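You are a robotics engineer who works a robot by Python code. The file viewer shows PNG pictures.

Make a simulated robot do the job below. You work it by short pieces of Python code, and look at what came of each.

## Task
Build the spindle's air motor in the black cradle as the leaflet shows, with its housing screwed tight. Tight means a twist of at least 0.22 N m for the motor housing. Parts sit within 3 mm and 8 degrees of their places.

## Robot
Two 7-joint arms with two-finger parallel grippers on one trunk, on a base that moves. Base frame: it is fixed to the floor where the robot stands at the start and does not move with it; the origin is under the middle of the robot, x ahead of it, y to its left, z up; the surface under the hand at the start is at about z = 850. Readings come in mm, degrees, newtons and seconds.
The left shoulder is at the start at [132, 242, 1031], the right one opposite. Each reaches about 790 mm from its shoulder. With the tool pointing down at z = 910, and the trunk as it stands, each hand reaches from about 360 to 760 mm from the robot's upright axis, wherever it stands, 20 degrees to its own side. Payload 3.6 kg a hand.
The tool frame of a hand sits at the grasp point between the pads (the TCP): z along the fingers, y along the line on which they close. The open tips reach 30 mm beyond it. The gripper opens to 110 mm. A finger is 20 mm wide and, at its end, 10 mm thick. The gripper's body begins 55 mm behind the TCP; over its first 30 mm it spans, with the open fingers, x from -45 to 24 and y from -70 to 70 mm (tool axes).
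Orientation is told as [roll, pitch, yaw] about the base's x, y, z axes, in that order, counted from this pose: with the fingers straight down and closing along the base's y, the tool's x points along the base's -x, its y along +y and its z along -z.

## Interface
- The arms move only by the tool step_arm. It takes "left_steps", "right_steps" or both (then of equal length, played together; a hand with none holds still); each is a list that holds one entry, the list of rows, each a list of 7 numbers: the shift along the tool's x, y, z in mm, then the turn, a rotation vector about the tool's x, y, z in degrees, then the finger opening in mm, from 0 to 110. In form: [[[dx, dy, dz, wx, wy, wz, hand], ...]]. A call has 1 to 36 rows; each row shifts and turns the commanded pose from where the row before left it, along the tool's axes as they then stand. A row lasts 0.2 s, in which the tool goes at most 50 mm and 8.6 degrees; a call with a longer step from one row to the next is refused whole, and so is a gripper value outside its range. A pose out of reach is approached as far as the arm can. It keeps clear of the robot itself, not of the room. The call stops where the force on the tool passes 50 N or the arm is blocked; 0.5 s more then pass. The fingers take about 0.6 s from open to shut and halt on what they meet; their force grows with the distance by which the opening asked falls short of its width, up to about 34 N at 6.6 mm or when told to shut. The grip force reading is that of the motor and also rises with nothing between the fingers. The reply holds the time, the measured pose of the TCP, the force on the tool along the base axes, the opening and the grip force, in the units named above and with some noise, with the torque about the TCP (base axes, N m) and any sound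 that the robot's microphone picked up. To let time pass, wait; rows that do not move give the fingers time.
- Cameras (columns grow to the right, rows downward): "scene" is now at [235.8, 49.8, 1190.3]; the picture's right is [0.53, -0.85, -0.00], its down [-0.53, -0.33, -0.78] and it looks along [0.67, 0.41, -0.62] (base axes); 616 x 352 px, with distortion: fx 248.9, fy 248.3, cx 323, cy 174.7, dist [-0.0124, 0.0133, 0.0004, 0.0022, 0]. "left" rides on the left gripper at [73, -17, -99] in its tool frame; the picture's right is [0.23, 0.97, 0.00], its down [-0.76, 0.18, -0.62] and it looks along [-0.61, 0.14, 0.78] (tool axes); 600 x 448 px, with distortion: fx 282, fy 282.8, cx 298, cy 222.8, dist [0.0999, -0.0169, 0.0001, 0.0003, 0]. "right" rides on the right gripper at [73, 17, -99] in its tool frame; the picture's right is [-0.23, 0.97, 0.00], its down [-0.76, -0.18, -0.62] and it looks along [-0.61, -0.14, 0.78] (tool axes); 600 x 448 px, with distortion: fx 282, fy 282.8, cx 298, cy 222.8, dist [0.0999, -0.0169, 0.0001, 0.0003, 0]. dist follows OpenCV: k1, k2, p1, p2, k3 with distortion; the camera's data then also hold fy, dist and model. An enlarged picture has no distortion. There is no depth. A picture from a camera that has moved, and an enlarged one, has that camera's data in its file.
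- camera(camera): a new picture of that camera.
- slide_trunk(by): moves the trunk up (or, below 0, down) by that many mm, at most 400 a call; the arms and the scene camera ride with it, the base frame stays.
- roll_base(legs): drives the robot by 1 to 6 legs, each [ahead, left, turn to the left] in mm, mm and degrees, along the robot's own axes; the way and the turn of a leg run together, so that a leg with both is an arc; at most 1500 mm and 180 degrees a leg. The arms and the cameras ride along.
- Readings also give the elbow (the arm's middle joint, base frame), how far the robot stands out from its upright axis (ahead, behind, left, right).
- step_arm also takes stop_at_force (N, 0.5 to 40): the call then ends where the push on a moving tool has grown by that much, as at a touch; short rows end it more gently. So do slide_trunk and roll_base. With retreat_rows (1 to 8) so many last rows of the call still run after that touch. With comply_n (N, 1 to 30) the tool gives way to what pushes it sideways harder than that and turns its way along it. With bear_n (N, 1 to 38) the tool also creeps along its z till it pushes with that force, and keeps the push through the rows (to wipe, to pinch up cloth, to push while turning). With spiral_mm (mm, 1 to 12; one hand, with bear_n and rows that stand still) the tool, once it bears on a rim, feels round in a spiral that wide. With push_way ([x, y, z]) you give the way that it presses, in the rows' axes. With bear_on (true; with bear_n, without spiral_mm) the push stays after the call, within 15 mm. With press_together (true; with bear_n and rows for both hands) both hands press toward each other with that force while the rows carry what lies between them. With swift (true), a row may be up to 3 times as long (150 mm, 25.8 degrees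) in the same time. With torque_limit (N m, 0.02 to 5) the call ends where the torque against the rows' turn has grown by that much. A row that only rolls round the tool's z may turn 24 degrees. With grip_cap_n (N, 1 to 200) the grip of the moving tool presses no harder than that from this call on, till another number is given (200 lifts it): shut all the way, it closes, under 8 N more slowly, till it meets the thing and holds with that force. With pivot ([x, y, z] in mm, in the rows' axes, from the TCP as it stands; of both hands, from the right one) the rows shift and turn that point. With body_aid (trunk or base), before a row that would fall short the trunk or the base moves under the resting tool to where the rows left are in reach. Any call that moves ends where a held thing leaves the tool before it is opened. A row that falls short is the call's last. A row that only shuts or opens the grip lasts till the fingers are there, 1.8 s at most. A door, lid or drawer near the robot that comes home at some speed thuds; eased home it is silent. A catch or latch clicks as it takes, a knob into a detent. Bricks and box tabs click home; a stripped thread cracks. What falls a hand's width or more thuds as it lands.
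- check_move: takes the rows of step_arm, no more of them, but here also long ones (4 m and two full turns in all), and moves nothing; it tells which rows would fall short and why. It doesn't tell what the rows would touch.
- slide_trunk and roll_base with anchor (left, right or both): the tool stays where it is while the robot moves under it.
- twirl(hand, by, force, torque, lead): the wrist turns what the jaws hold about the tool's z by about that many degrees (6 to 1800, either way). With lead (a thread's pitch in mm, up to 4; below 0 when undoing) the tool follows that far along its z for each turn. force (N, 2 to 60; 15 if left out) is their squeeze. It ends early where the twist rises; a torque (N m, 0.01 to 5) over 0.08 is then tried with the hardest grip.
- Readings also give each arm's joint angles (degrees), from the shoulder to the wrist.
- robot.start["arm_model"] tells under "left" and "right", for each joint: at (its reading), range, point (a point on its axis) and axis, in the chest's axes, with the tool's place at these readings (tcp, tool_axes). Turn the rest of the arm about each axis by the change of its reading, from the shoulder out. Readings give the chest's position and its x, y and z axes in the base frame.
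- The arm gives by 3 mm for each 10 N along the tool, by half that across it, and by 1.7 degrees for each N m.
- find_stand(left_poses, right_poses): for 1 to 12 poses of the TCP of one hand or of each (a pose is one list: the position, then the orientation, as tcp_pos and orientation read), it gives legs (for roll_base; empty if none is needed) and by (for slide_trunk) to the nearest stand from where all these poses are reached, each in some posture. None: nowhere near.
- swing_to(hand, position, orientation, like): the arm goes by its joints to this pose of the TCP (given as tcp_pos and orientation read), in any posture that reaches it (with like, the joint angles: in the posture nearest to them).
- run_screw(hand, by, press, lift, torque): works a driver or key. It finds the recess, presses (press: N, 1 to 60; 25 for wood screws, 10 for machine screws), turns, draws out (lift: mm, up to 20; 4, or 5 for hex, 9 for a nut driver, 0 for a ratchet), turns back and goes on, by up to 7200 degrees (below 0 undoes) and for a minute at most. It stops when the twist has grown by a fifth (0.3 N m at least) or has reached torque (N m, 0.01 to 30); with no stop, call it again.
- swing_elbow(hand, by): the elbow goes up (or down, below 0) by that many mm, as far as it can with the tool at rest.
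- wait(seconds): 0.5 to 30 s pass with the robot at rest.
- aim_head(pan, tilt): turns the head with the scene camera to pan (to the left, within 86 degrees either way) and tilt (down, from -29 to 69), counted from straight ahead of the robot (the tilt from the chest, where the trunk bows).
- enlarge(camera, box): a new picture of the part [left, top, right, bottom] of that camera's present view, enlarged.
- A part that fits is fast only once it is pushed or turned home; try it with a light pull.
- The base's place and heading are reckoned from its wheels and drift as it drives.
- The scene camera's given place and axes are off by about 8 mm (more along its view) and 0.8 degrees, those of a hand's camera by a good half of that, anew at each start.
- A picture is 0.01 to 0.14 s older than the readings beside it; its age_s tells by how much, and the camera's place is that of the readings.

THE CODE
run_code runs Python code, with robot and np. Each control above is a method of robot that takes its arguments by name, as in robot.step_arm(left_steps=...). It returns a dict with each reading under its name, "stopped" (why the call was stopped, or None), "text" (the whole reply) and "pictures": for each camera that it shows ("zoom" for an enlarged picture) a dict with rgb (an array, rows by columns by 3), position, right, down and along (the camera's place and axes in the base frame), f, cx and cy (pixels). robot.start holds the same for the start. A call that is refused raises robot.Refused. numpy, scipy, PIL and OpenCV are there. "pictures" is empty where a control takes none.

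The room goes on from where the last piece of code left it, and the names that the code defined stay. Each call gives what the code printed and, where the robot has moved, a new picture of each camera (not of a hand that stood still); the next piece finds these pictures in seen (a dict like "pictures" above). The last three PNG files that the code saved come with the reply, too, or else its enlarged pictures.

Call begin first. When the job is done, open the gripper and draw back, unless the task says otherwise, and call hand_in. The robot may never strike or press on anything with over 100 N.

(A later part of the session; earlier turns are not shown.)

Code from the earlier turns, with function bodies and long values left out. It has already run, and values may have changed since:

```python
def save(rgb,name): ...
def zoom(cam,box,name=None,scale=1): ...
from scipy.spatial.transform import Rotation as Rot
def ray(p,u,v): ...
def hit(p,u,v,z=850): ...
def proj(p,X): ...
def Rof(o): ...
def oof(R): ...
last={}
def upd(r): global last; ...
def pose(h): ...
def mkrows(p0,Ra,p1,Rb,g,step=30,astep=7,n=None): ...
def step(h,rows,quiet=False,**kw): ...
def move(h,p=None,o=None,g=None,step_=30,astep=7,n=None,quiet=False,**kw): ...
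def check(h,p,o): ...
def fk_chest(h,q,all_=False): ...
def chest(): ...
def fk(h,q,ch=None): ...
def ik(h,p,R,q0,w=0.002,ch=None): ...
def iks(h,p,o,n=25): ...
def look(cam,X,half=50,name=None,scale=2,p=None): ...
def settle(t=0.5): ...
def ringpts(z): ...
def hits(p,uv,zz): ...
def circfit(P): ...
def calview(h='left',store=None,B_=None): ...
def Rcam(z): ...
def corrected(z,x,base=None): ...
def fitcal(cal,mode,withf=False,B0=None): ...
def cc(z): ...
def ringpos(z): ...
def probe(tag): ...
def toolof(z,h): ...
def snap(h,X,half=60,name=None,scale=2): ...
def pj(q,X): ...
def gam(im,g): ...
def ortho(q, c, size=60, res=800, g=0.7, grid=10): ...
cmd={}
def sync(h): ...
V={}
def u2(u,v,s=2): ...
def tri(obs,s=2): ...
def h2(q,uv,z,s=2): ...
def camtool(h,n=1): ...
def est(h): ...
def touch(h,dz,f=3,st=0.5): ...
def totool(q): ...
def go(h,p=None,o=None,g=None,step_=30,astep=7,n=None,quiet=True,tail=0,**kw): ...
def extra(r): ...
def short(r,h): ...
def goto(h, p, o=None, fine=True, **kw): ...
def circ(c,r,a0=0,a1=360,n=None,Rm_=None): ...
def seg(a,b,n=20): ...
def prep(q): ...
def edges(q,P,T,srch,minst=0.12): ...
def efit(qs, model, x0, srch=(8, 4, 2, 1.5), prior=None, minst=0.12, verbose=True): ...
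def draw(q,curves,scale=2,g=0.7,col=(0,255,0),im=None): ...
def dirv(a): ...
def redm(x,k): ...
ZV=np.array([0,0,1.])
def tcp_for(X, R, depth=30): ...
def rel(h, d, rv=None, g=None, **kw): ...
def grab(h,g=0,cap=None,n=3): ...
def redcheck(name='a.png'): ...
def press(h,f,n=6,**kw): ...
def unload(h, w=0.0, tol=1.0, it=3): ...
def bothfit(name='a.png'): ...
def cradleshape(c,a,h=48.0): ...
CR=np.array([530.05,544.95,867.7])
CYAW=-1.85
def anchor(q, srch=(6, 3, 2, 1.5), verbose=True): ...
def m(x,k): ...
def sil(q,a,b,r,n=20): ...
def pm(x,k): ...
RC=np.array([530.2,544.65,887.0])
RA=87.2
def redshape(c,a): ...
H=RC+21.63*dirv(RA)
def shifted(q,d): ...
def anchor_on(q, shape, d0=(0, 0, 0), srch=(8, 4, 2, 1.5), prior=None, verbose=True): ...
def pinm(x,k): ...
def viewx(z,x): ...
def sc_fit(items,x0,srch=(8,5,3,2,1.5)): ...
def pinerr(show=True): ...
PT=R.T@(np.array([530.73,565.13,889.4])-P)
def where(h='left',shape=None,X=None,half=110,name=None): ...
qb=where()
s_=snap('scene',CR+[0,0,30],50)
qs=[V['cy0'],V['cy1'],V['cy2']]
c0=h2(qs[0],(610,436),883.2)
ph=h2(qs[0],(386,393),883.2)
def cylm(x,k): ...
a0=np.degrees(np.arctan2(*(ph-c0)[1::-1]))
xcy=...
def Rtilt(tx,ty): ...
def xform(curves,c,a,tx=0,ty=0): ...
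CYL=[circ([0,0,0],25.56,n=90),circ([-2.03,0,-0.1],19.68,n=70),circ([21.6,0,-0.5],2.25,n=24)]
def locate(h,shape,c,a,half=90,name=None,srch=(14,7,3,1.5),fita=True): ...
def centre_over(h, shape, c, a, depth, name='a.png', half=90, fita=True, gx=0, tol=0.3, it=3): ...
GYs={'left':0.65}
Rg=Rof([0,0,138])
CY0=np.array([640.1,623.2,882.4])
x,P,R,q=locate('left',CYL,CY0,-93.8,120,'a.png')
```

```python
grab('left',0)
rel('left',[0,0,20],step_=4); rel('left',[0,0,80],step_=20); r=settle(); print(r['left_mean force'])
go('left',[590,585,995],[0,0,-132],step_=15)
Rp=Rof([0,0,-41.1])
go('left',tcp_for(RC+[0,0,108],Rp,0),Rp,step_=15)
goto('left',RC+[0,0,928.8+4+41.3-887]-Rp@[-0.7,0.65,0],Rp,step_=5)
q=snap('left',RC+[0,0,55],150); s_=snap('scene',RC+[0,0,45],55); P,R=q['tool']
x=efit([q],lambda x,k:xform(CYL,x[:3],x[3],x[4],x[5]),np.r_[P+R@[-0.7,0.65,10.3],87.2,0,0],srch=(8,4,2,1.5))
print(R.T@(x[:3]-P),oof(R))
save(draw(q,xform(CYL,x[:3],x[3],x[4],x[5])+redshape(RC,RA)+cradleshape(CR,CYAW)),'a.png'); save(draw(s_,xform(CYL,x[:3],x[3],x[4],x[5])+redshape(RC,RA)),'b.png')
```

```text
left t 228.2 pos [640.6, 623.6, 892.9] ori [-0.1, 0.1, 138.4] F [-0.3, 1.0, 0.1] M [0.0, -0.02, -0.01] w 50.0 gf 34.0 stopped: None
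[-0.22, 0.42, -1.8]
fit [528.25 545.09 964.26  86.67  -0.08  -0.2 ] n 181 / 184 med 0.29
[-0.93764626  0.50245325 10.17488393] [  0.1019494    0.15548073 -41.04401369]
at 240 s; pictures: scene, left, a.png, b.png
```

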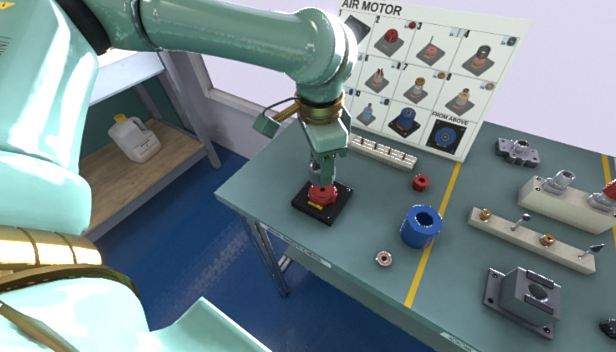

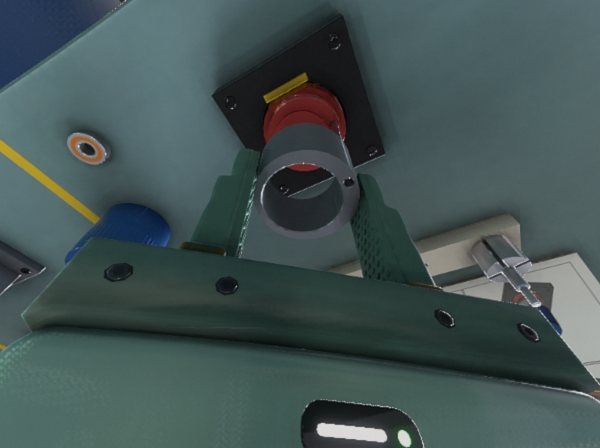

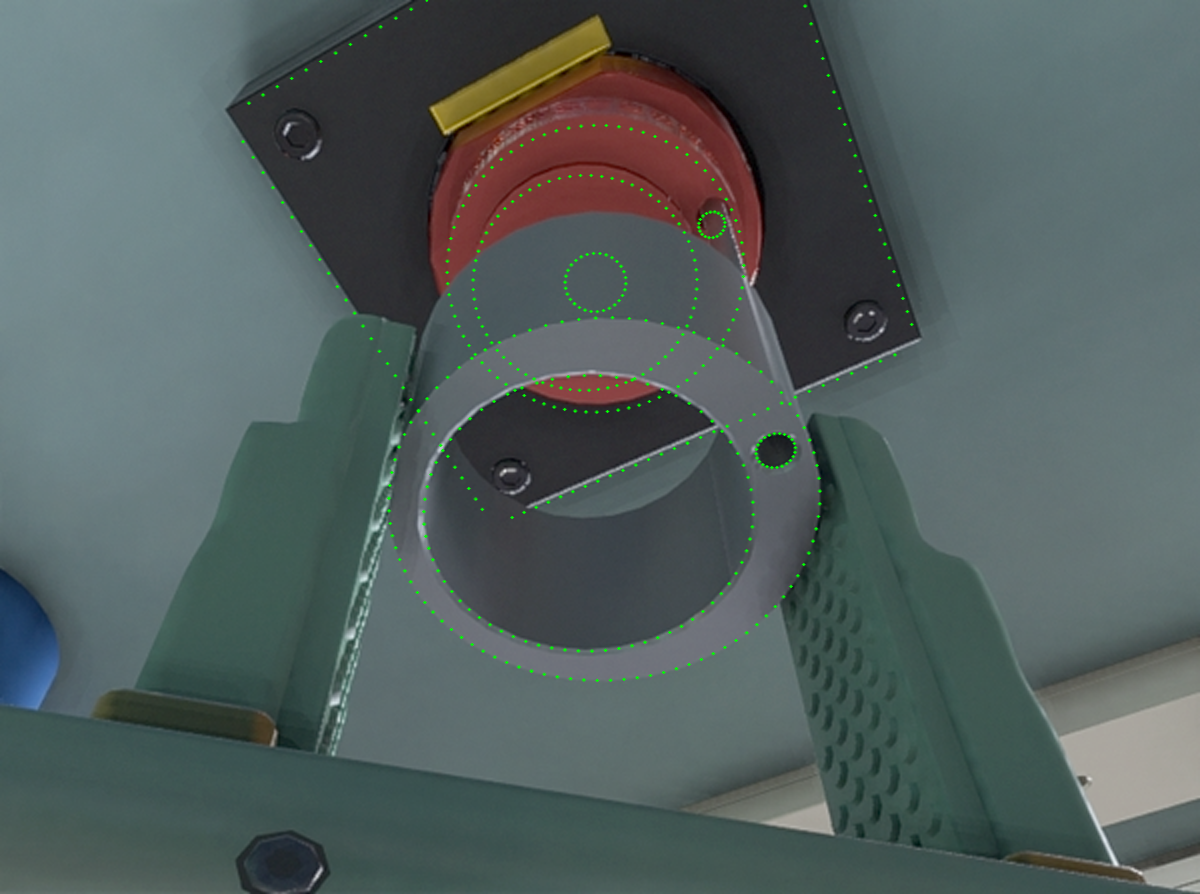

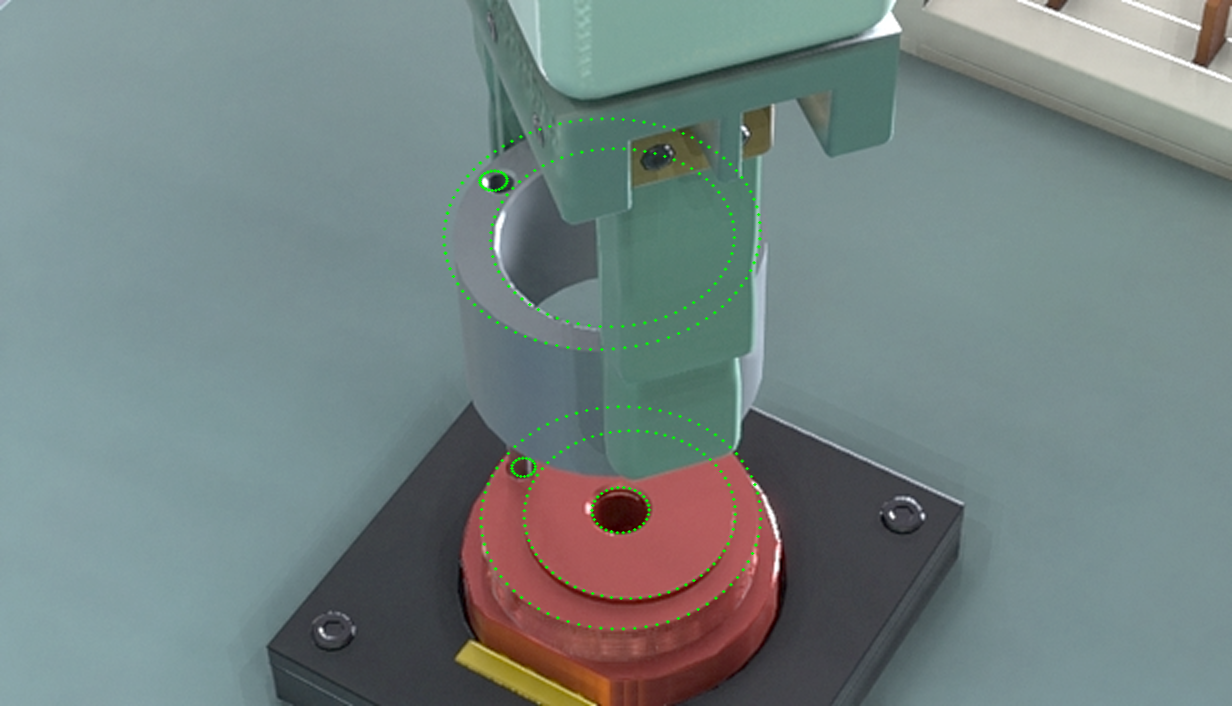

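```python
qq=[V['p1'],V['p1s']]
def pinm(x,k):
    b=np.array([x[0],x[1],887.]); t_=np.array([x[2],x[3],x[4]])
    L=sil(qq[k],b+(t_-b)*0.1,b+(t_-b)*[0.88,0.5][k],2.0,30)
    if k==0: L+= [circ(t_-[0,0,0.7],2.0,n=24)]
    return L
xp=efit(qq,pinm,[H[0],H[1],530.9,566.5,928.8],srch=(3,2,1.5),prior=[.3,.3,3,3,3])
save(np.hstack([draw(qq[0],pinm(xp,0),4)[600:1200,1000:1450],draw(qq[1],pinm(xp,1),4)[300:900,800:1250]]),'c.png')
BASE=redshape(RC,RA)+cradleshape(CR,CYAW)
def anchor2(q,shape,verbose=False):
    # cradle first (wide search), then everything
    _,d=anchor_on(q,cradleshape(CR,CYAW),srch=(14,8,4,2),verbose=verbose)
    return anchor_on(q,shape,d,srch=(3,2,1.5),verbose=verbose)[0]
def heldfit(shape,base,pt,a,X,half=150,sh=55,name='a.png',tilt=True,h='left',scene=True):
    q=anchor2(snap(h,X,half),base); P,R=q['tool']; qs=[q]
    x=efit([q],lambda x,k:xform(shape,x[:3],x[3],x[4],x[5]),np.r_[P+R@pt,a,0,0],srch=(8,4,2,1.5),prior=[9,9,9,9]+[3 if tilt else .01]*2)
    ims=[draw(q,xform(shape,x[:3],x[3],x[4],x[5])+base,1.5)]
    if scene:
        s_=anchor2(snap('scene',X,sh),base); qs.append(s_)
        x2=efit(qs,lambda x,k:xform(shape,x[:3],x[3],x[4],x[5]),x,srch=(3,2,1.5),prior=[9,9,9,9]+[3 if tilt else .01]*2)
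        im=draw(s_,xform(shape,x2[:3],x2[3],x2[4],x2[5])+base,1.9)[:ims[0].shape[0],200:1000]; x=x2
        ims.append(np.pad(im,((0,ims[0].shape[0]-im.shape[0]),(0,0),(0,0))))
    print(' in tool',(R.T@(x[:3]-P)).round(2),'tool ori',oof(R).round(2))
    if name: save(np.hstack(ims),name)
    return x,qs
def pt_of(x,p): return xform([(np.array([p],float),np.zeros((1,3)))],x[:3],x[3],x[4],x[5])[0][0][0]
x,qs=heldfit(CYL,BASE,[-0.9,0.5,10.2],87,RC+[0,0,45])
print('hole bottom',pt_of(x,[21.6,0,-31]),'centre bottom',pt_of(x,[0,0,-31]))
```

```text
fit [530.97 566.45 530.58 566.63 929.75] n 144 / 144 med 0.26
fit [529.34 544.08 964.72  86.57  -0.11  -0.17] n 183 / 184 med 0.27
fit [529.4  544.05 964.6   86.5   -0.21  -0.29] n 263 / 368 med 0.39
 in tool [-1.    0.51 10.31] tool ori [  0.1    0.16 -41.04]
hole bottom [530.88004589 565.50102742 933.53164544] centre bottom [529.56056777 543.94148372 933.60272879]
at 240 s; pictures: c.png, a.png
```

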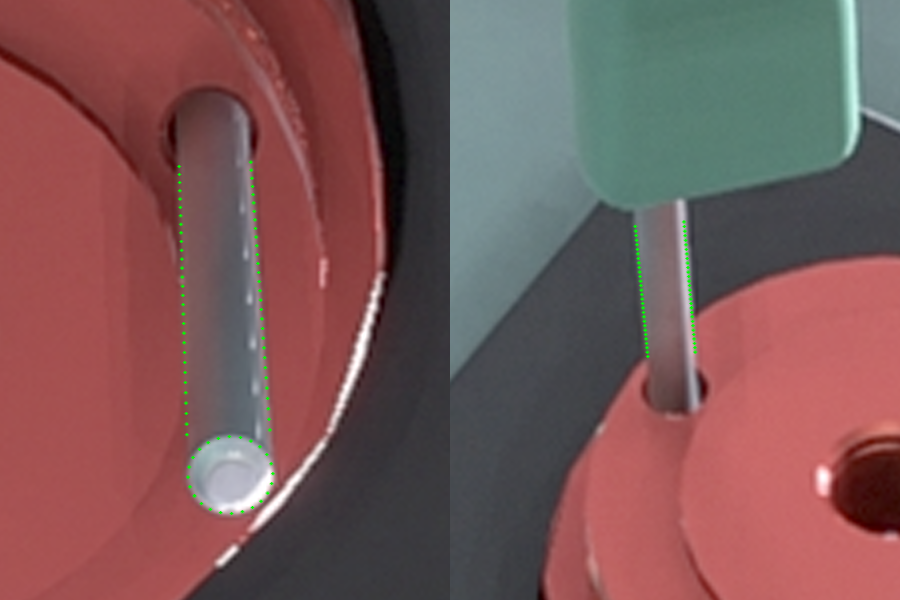

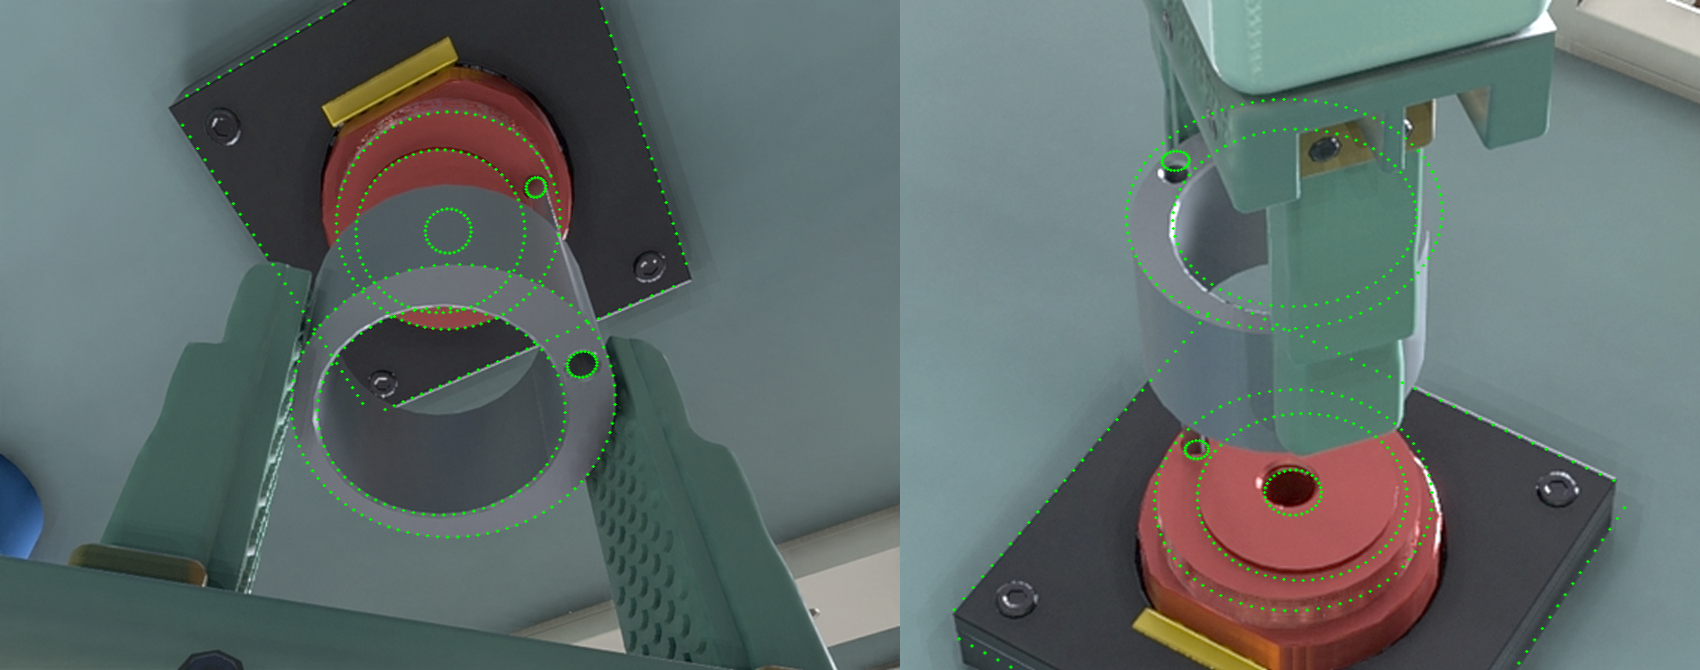

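```python
def anchor2(q,shape,verbose=False):
    # several starts; keep the one whose points lie best on edges
    best=None
    P=np.concatenate([s[0] for s in shape]);T=np.concatenate([s[1] for s in shape])
    for sr in [(14,8,4,2,1.5),(8,4,2,1.5),(4,2,1.5)]:
        for first in (True,False):
            d=anchor_on(q,cradleshape(CR,CYAW),srch=sr,prior=[1.5]*3,verbose=False)[1] if first else np.zeros(3)
            t,d=anchor_on(q,shape,d,srch=(3,2,1.5) if first else sr,prior=[1.5]*3,verbose=False)
            e,n,ok=edges(t,P,T,1.5); res=np.abs(((pj(t,P)-e)*n).sum(1))
            sc=(ok*np.exp(-(res/0.5)**2)).sum()-2*np.sum((d/1.5)**2)
            if best is None or sc>best[0]: best=(sc,t,d)
    if verbose: print('anchor',best[2].round(2),round(best[0]))
    return best[1]
PTOP=np.array([530.7,566.55,929.6])
for i in range(4):
    x,qs=heldfit(CYL,BASE,[-0.95,0.5,10.2],87,RC+[0,0,45])
    hb=pt_of(x,[21.6,0,-31]); e=PTOP-hb; da=RA+0.3-x[3]
    print('hole bottom',hb.round(2),'err',e.round(2),'da',round(da,2))
    if np.linalg.norm(e[:2])<0.3 and abs(da)<0.5: break
    e2=e-np.cross([0,0,np.radians(da)],hb-cmd['left'][0])
    rel('left',[e2[0],e2[1],(e[2]+2) if i==0 else 0],rv=[0,0,da],n=2); settle()
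```

```text
fit [529.34 544.07 964.73  86.58  -0.1   -0.18] n 183 / 184 med 0.29
fit [529.55 543.99 964.29  86.34  -0.42  -0.63] n 281 / 368 med 0.45
 in tool [-1.16  0.57 10.64] tool ori [  0.1    0.16 -41.04]
hole bottom [531.27 565.32 933.15] err [-0.57  1.23 -3.55] da 1.16
fit [529.35 545.83 963.26  87.83  -0.02  -0.34] n 183 / 184 med 0.28
fit [529.58 545.76 962.78  87.56  -0.33  -0.86] n 293 / 368 med 0.44
 in tool [-1.22  0.58 10.74] tool ori [  0.17   0.15 -39.78]
hole bottom [530.97 567.16 931.67] err [-0.27 -0.61 -2.07] da -0.06
fit [529.07 545.31 963.15  87.78  -0.05  -0.31] n 182 / 184 med 0.27
fit [529.27 545.24 962.7   87.51  -0.34  -0.71] n 292 / 368 med 0.43
 in tool [-1.19  0.56 10.69] tool ori [  0.17   0.15 -39.79]
hole bottom [530.59 566.63 931.59] err [ 0.11 -0.08 -1.99] da -0.01
at 243 s; pictures: scene, a.png
```

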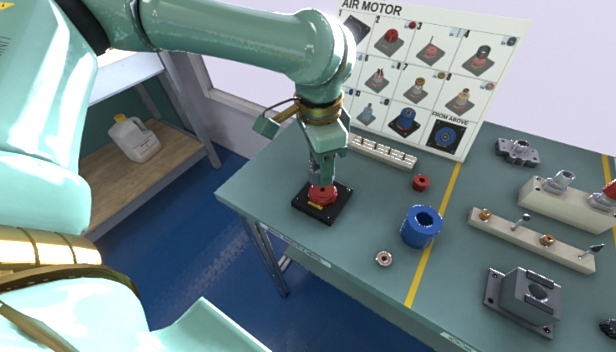

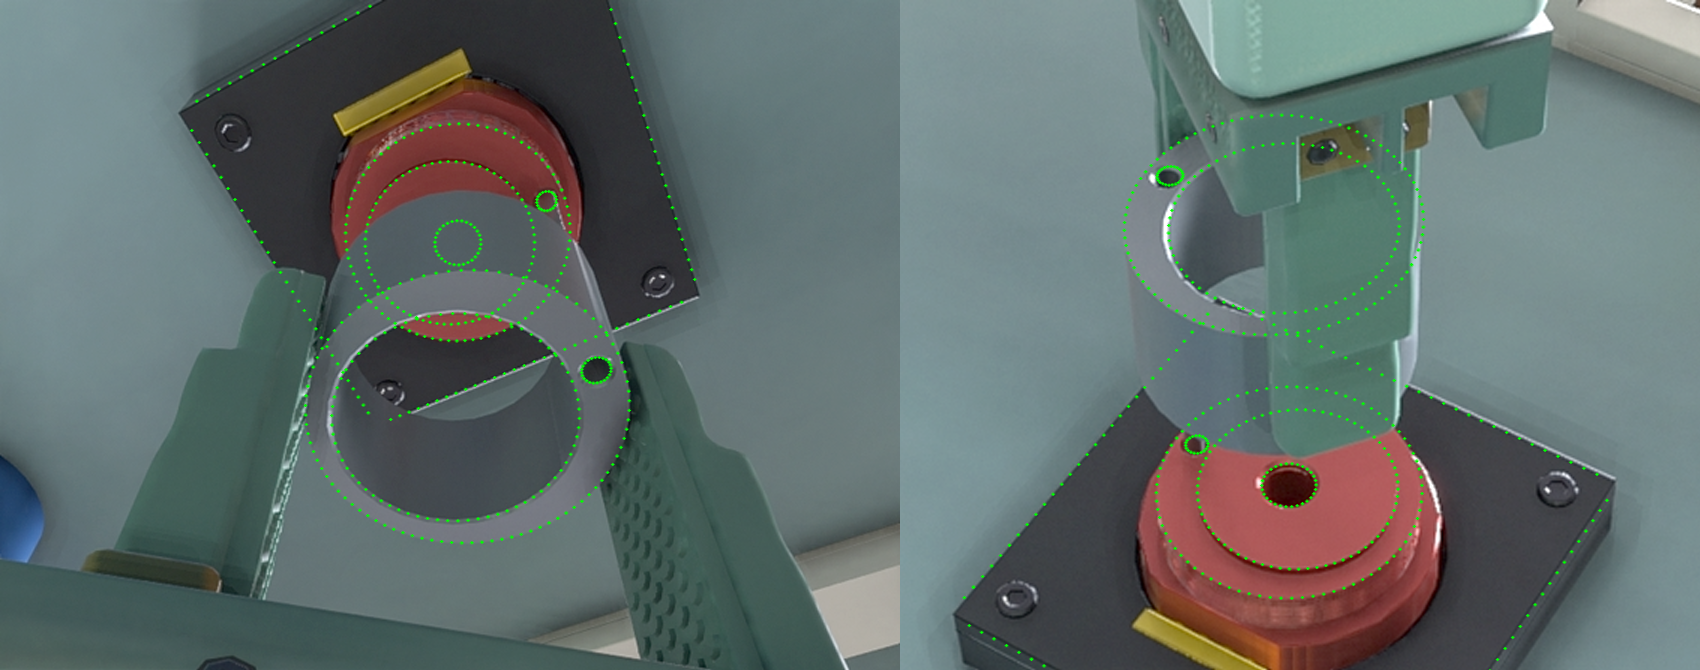

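```python
rel('left',[0.3,-0.15,0]); 
r=touch('left',12,3); r=settle(); print(r['left_mean force'],r['left_moment'])
x,qs=heldfit(CYL,BASE,[-0.95,0.5,10.2],87.5,RC+[0,0,40],scene=False)
print('hole bottom',pt_of(x,[21.6,0,-31]).round(2))
```

```text
[0.12, 0.22, -1.73] [0.01, 0.02, 0.0]
fit [529.26 545.75 951.63  87.83  -0.19  -0.19] n 182 / 184 med 0.25
 in tool [-0.96  0.48 10.21] tool ori [  0.03   0.11 -39.83]
hole bottom [530.18 567.23 920.56]
at 249 s; pictures: scene, left, a.png
```

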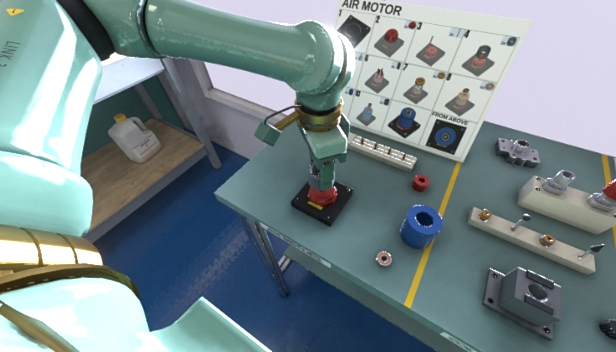

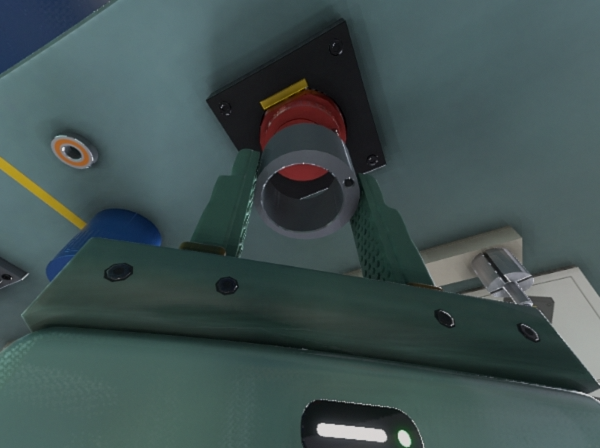

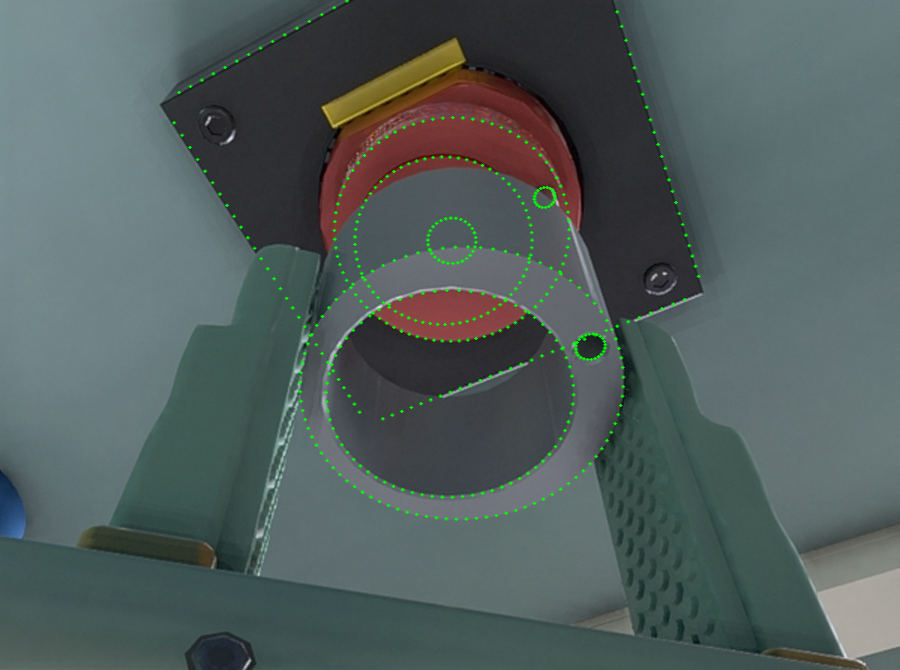

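```python
rel('left',[0.6,-0.7,-29],n=30,stop_at_force=4); r=settle(); print(r['left_mean force'],r['left_moment'])
x,qs=heldfit(CYL,BASE,[-0.95,0.5,10.2],87.5,RC+[0,0,15])
print('hole bottom',pt_of(x,[21.6,0,-31]).round(2),'centre',pt_of(x,[0,0,-31]).round(2))
```

```text
[0.86, 0.39, -1.85] [0.02, -0.07, -0.02]
fit [529.71 544.69 919.99  88.41  -0.14  -0.45] n 180 / 184 med 0.3
fit [529.63 544.71 920.06  88.53  -0.02  -0.58] n 298 / 368 med 0.52
 in tool [-0.93  0.45 10.21] tool ori [  0.17   0.04 -39.87]
hole bottom [530.5  566.29 889.06] centre [529.94 544.7  889.07]
at 255 s; pictures: scene, left, a.png
```

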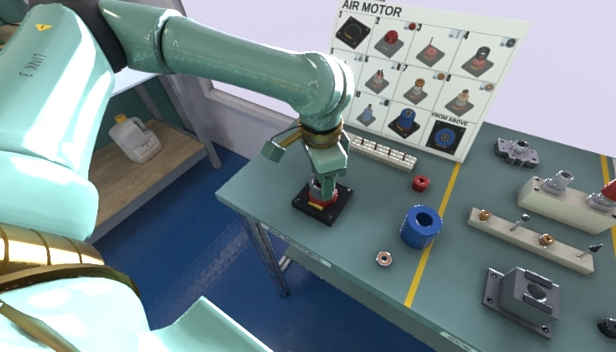

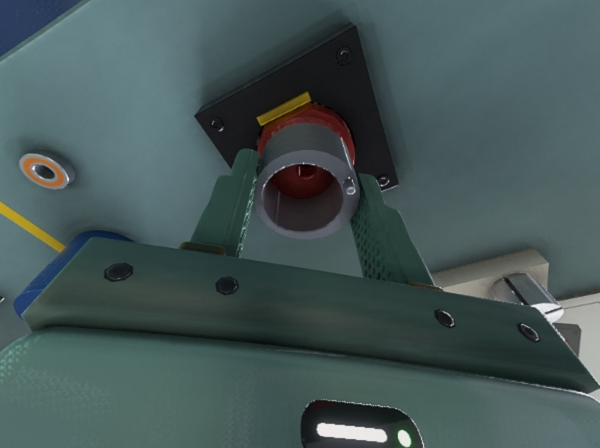

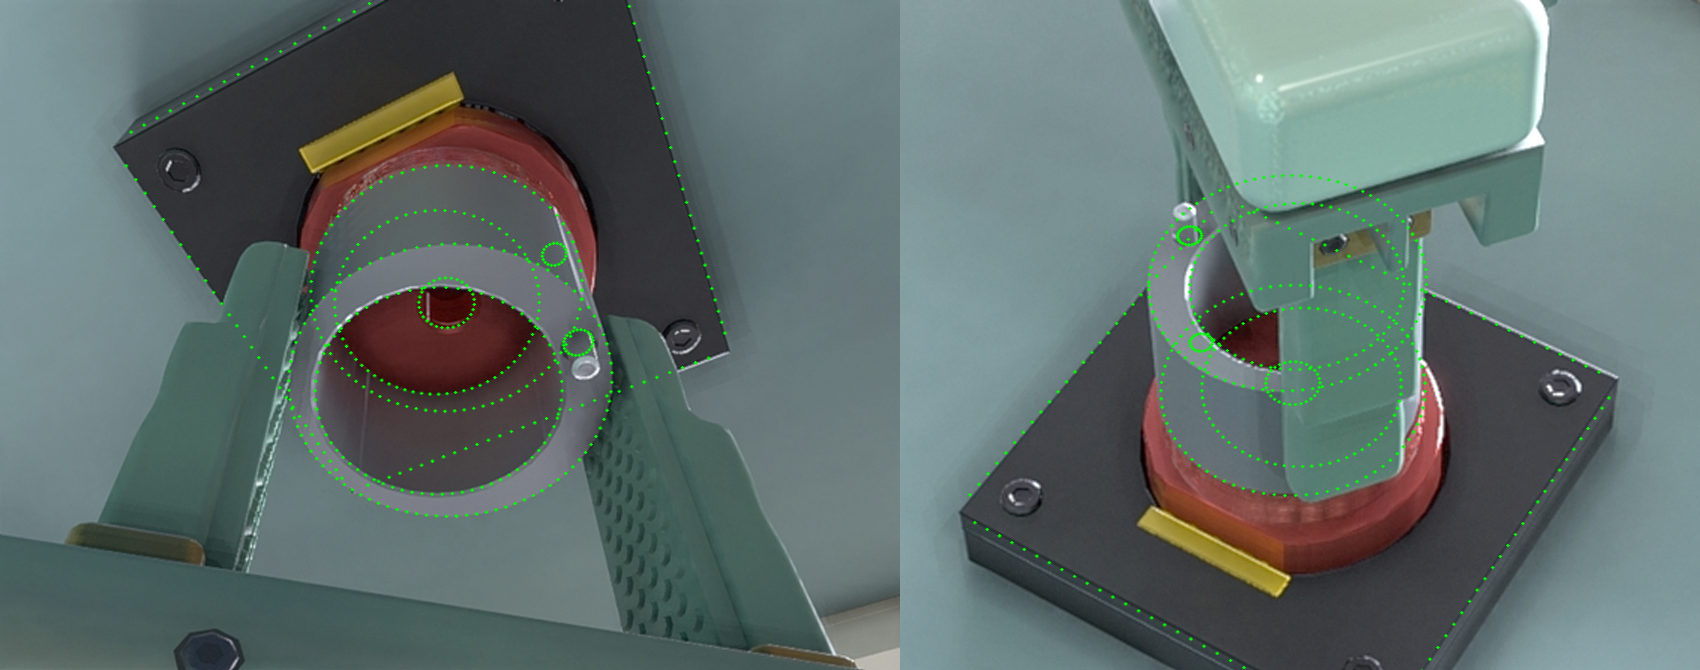

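```python
qs3=[anchor(V[k][0],verbose=False) for k in ['s1','s2','s3']]+[anchor(V[k],verbose=False) for k in ['cr0','cr1','cr2']]
def extras(x):
    L=[]
    for sx in(-1,1):
        for sy in(-1,1): L.append(circ([sx*x[0],sy*x[0],x[1]],x[2],n=20))
    L+=[seg([x[3],-x[4]*.93,x[5]],[x[3],x[4]*.93,x[5]],30),seg([x[3]+.5,x[4],x[5]],[x[3]+4,x[4],x[5]],8),seg([x[3]+.5,-x[4],x[5]],[x[3]+4,-x[4],x[5]],8)]
    return xform(L,CR,CYAW)
xe=efit(qs3,lambda x,k:extras(x),[39,1,4.2,-33.2,16,0.1],srch=(5,3,2,1.5))
CRAD=cradleshape(CR,CYAW)+extras(xe)
save(np.hstack([draw(qs3[k],CRAD,1.5,0.5) for k in(0,5)]),'b.png')
def anchor2(q,shape=None,verbose=False):
    shape=CRAD if shape is None else shape
    best=None
    P=np.concatenate([s[0] for s in shape]);T=np.concatenate([s[1] for s in shape])
    al=q['along']
    for d0 in [np.zeros(3),al*1.5,-al*1.5]:
        for sr in [(14,8,4,2,1.5),(8,4,2,1.5),(4,2,1.5)]:
            t,d=anchor_on(q,shape,d0,srch=sr,prior=[2]*3,verbose=False)
            e,n,ok=edges(t,P,T,1.5); res=np.abs(((pj(t,P)-e)*n).sum(1))
            sc=(ok*np.exp(-(res/0.5)**2)).sum()-2*np.sum((d/1.5)**2)
            if best is None or sc>best[0]: best=(sc,t,d)
    if verbose: print('anchor',best[2].round(2),round(best[0]))
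    return best[1]
x,qs=heldfit(CYL,CRAD,[-0.95,0.5,10.2],87.5,RC+[0,0,15],half=170)
print('hole bottom',pt_of(x,[21.6,0,-31]).round(2),'centre',pt_of(x,[0,0,-31]).round(2))
```

```text
fit [ 39.01   1.26   3.53 -32.31  16.1    0.46] n 668 / 756 med 0.32
fit [529.14 544.76 919.97  87.13  -0.02  -0.26] n 182 / 184 med 0.26
fit [528.94 544.83 920.23  88.63   0.2   -0.1 ] n 298 / 368 med 0.35
 in tool [-0.8   0.4   9.96] tool ori [  0.17   0.04 -39.87]
hole bottom [529.51 566.53 889.3 ] centre [529.   544.94 889.23]
at 255 s; pictures: b.png, a.png
```

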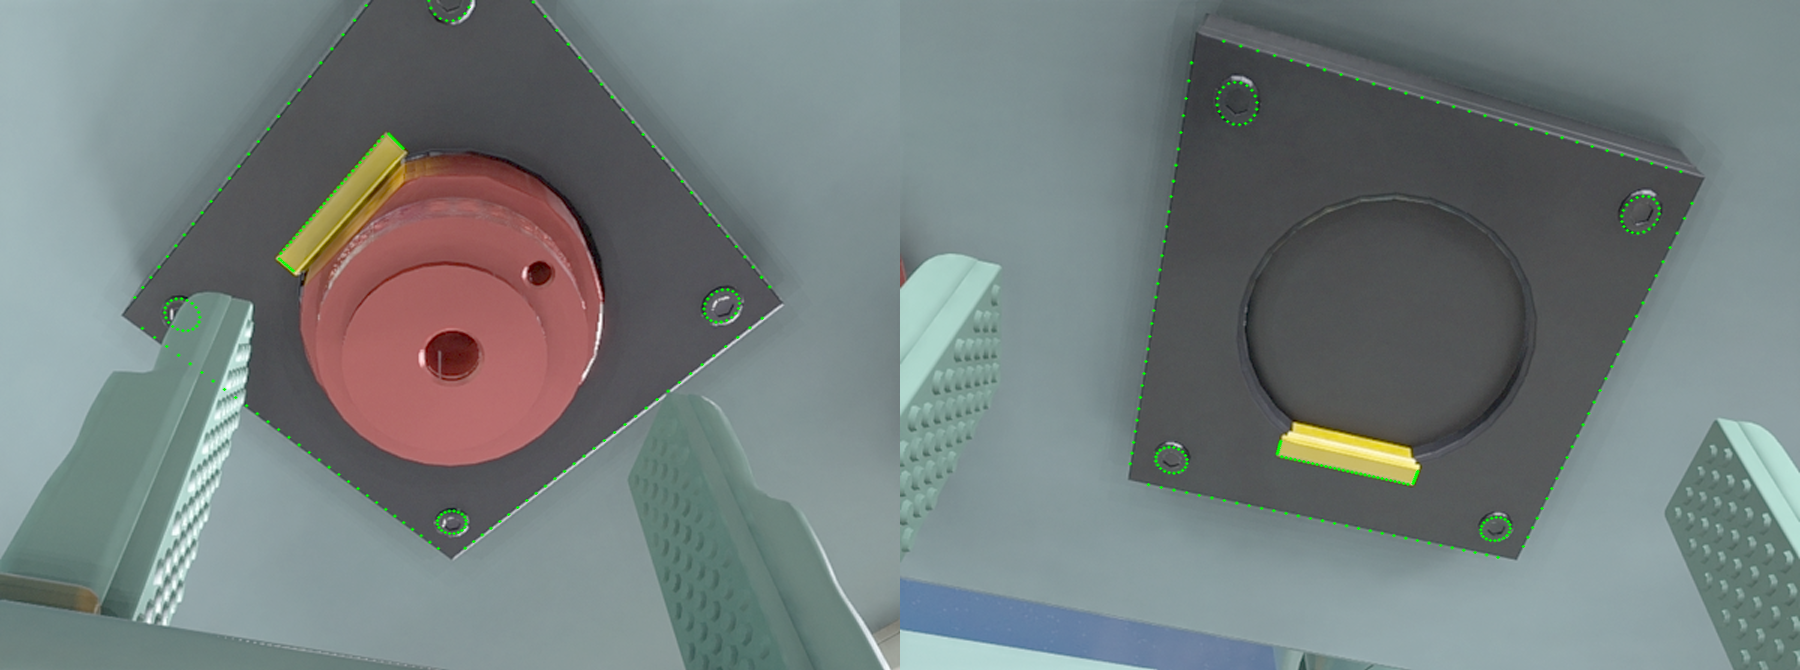

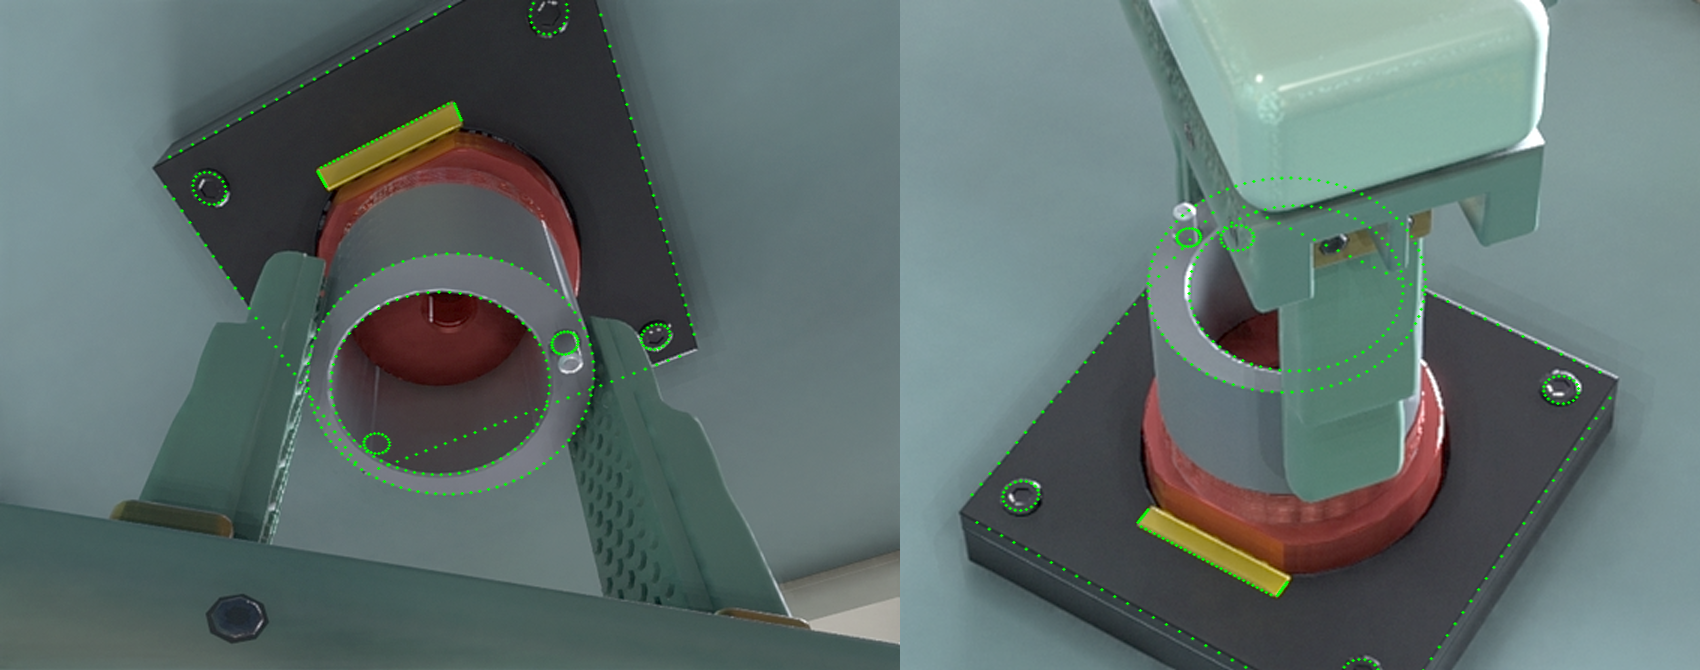

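```python
rel('left',[0.8,-0.2,0]); r=settle(); print(r['left_mean force'])
r=touch('left',6,5); r=settle(); print(r['left_mean force'],r['left_moment'])
x,qs=heldfit(CYL,CRAD,[-0.95,0.5,10.2],87.5,RC+[0,0,15],half=170,name=None)
r=press('left',8)
x,qs=heldfit(CYL,CRAD,[-0.95,0.5,10.2],87.5,RC+[0,0,15],half=170)
```

```text
[0.34, 0.12, -2.08]
left t 258.9 pos [530.7, 545.2, 929.5] ori [0.1, 0.2, -40.0] F [-0.1, 0.2, -1.4] M [-0.05, 0.03, 0.02] w 50.0 gf 33.9 stopped: stopped in row 10 (left hand): the force on the tool changed by as muc
[0.27, 0.14, -1.27] [-0.01, 0.04, -0.02]
fit [530.76 544.51 917.83  88.58  -0.01  -0.5 ] n 181 / 184 med 0.28
fit [530.45 544.64 918.32  88.66   0.22  -0.03] n 298 / 368 med 0.37
 in tool [-0.77  0.42  9.98] tool ori [  0.18   0.12 -39.83]
left t 260.7 pos [530.4, 545.3, 929.4] ori [-0.1, 0.2, -39.9] F [-0.4, 1.2, 6.0] M [-0.03, 0.13, -0.02] w 50.0 gf 33.4 stopped: None
  mean F [-0.23, 0.76, 5.42]
fit [530.51 544.74 917.89  88.46  -0.22  -0.16] n 180 / 184 med 0.27
fit [530.35 544.81 918.09  88.56   0.01  -0.09] n 302 / 368 med 0.36
 in tool [-0.88  0.45 10.16] tool ori [ -0.15   0.17 -39.97]
at 261 s; pictures: scene, a.png
```

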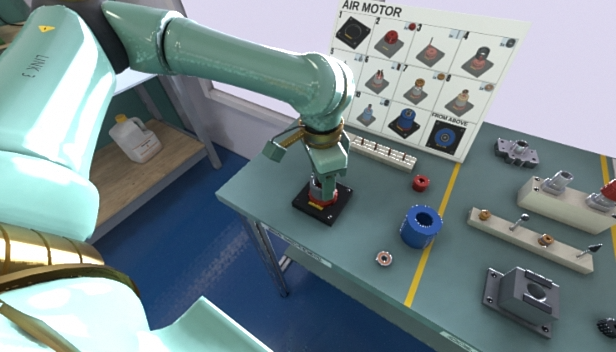

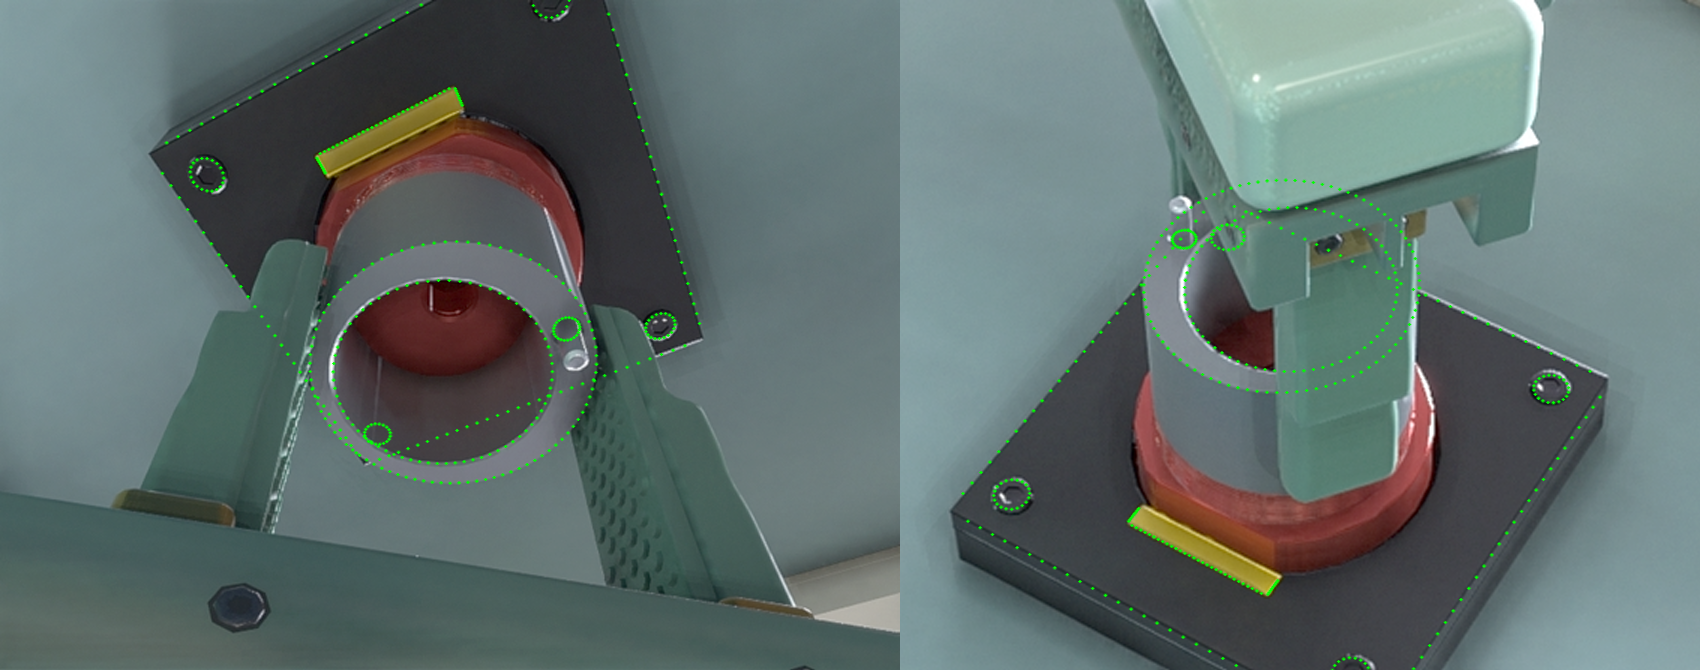

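```python
unload('left',0.5)
step('left',[[0,0,0,0,0,0,70]]*2)
rel('left',[0,0,42],step_=6); settle()
q=anchor2(snap('left',RC+[0,0,15],140)); s_=anchor2(snap('scene',RC+[0,0,15],50)); V['c1']=q;V['c1s']=s_
x=efit([q,s_],lambda x,k:xform(CYL[:2],x[:3],x[3]),[530.3,544.7,918,88],srch=(4,2,1.5))
save(np.hstack([draw(q,xform(CYL,x[:3],x[3])+CRAD,1.5),draw(s_,xform(CYL,x[:3],x[3])+CRAD,1.9)[:670,200:1000]]),'a.png')
rel('left',[0,0,30])
ROT=np.array([723.8,649.8,934.5])
go('left',[690,640,1000],[0,0,0],g=40)
goto('left',[712,649,975],[0,0,0],step_=10)
V['ro0']=snap('left',ROT-[0,0,28],70,'b.png')
```

```text
unloaded [-0.74  0.37  1.32] [529.6 545.3 928.6]
left t 264.9 pos [530.2, 544.4, 927.8] ori [-0.2, 0.0, -39.9] F [0.3, -1.1, 0.5] M [-0.02, 0.03, -0.03] w 70.2 gf 0.0 stopped: None
fit [530.13 544.83 918.07  84.86] n 247 / 320 med 0.25
at 272 s; pictures: scene, left, a.png, b.png
```

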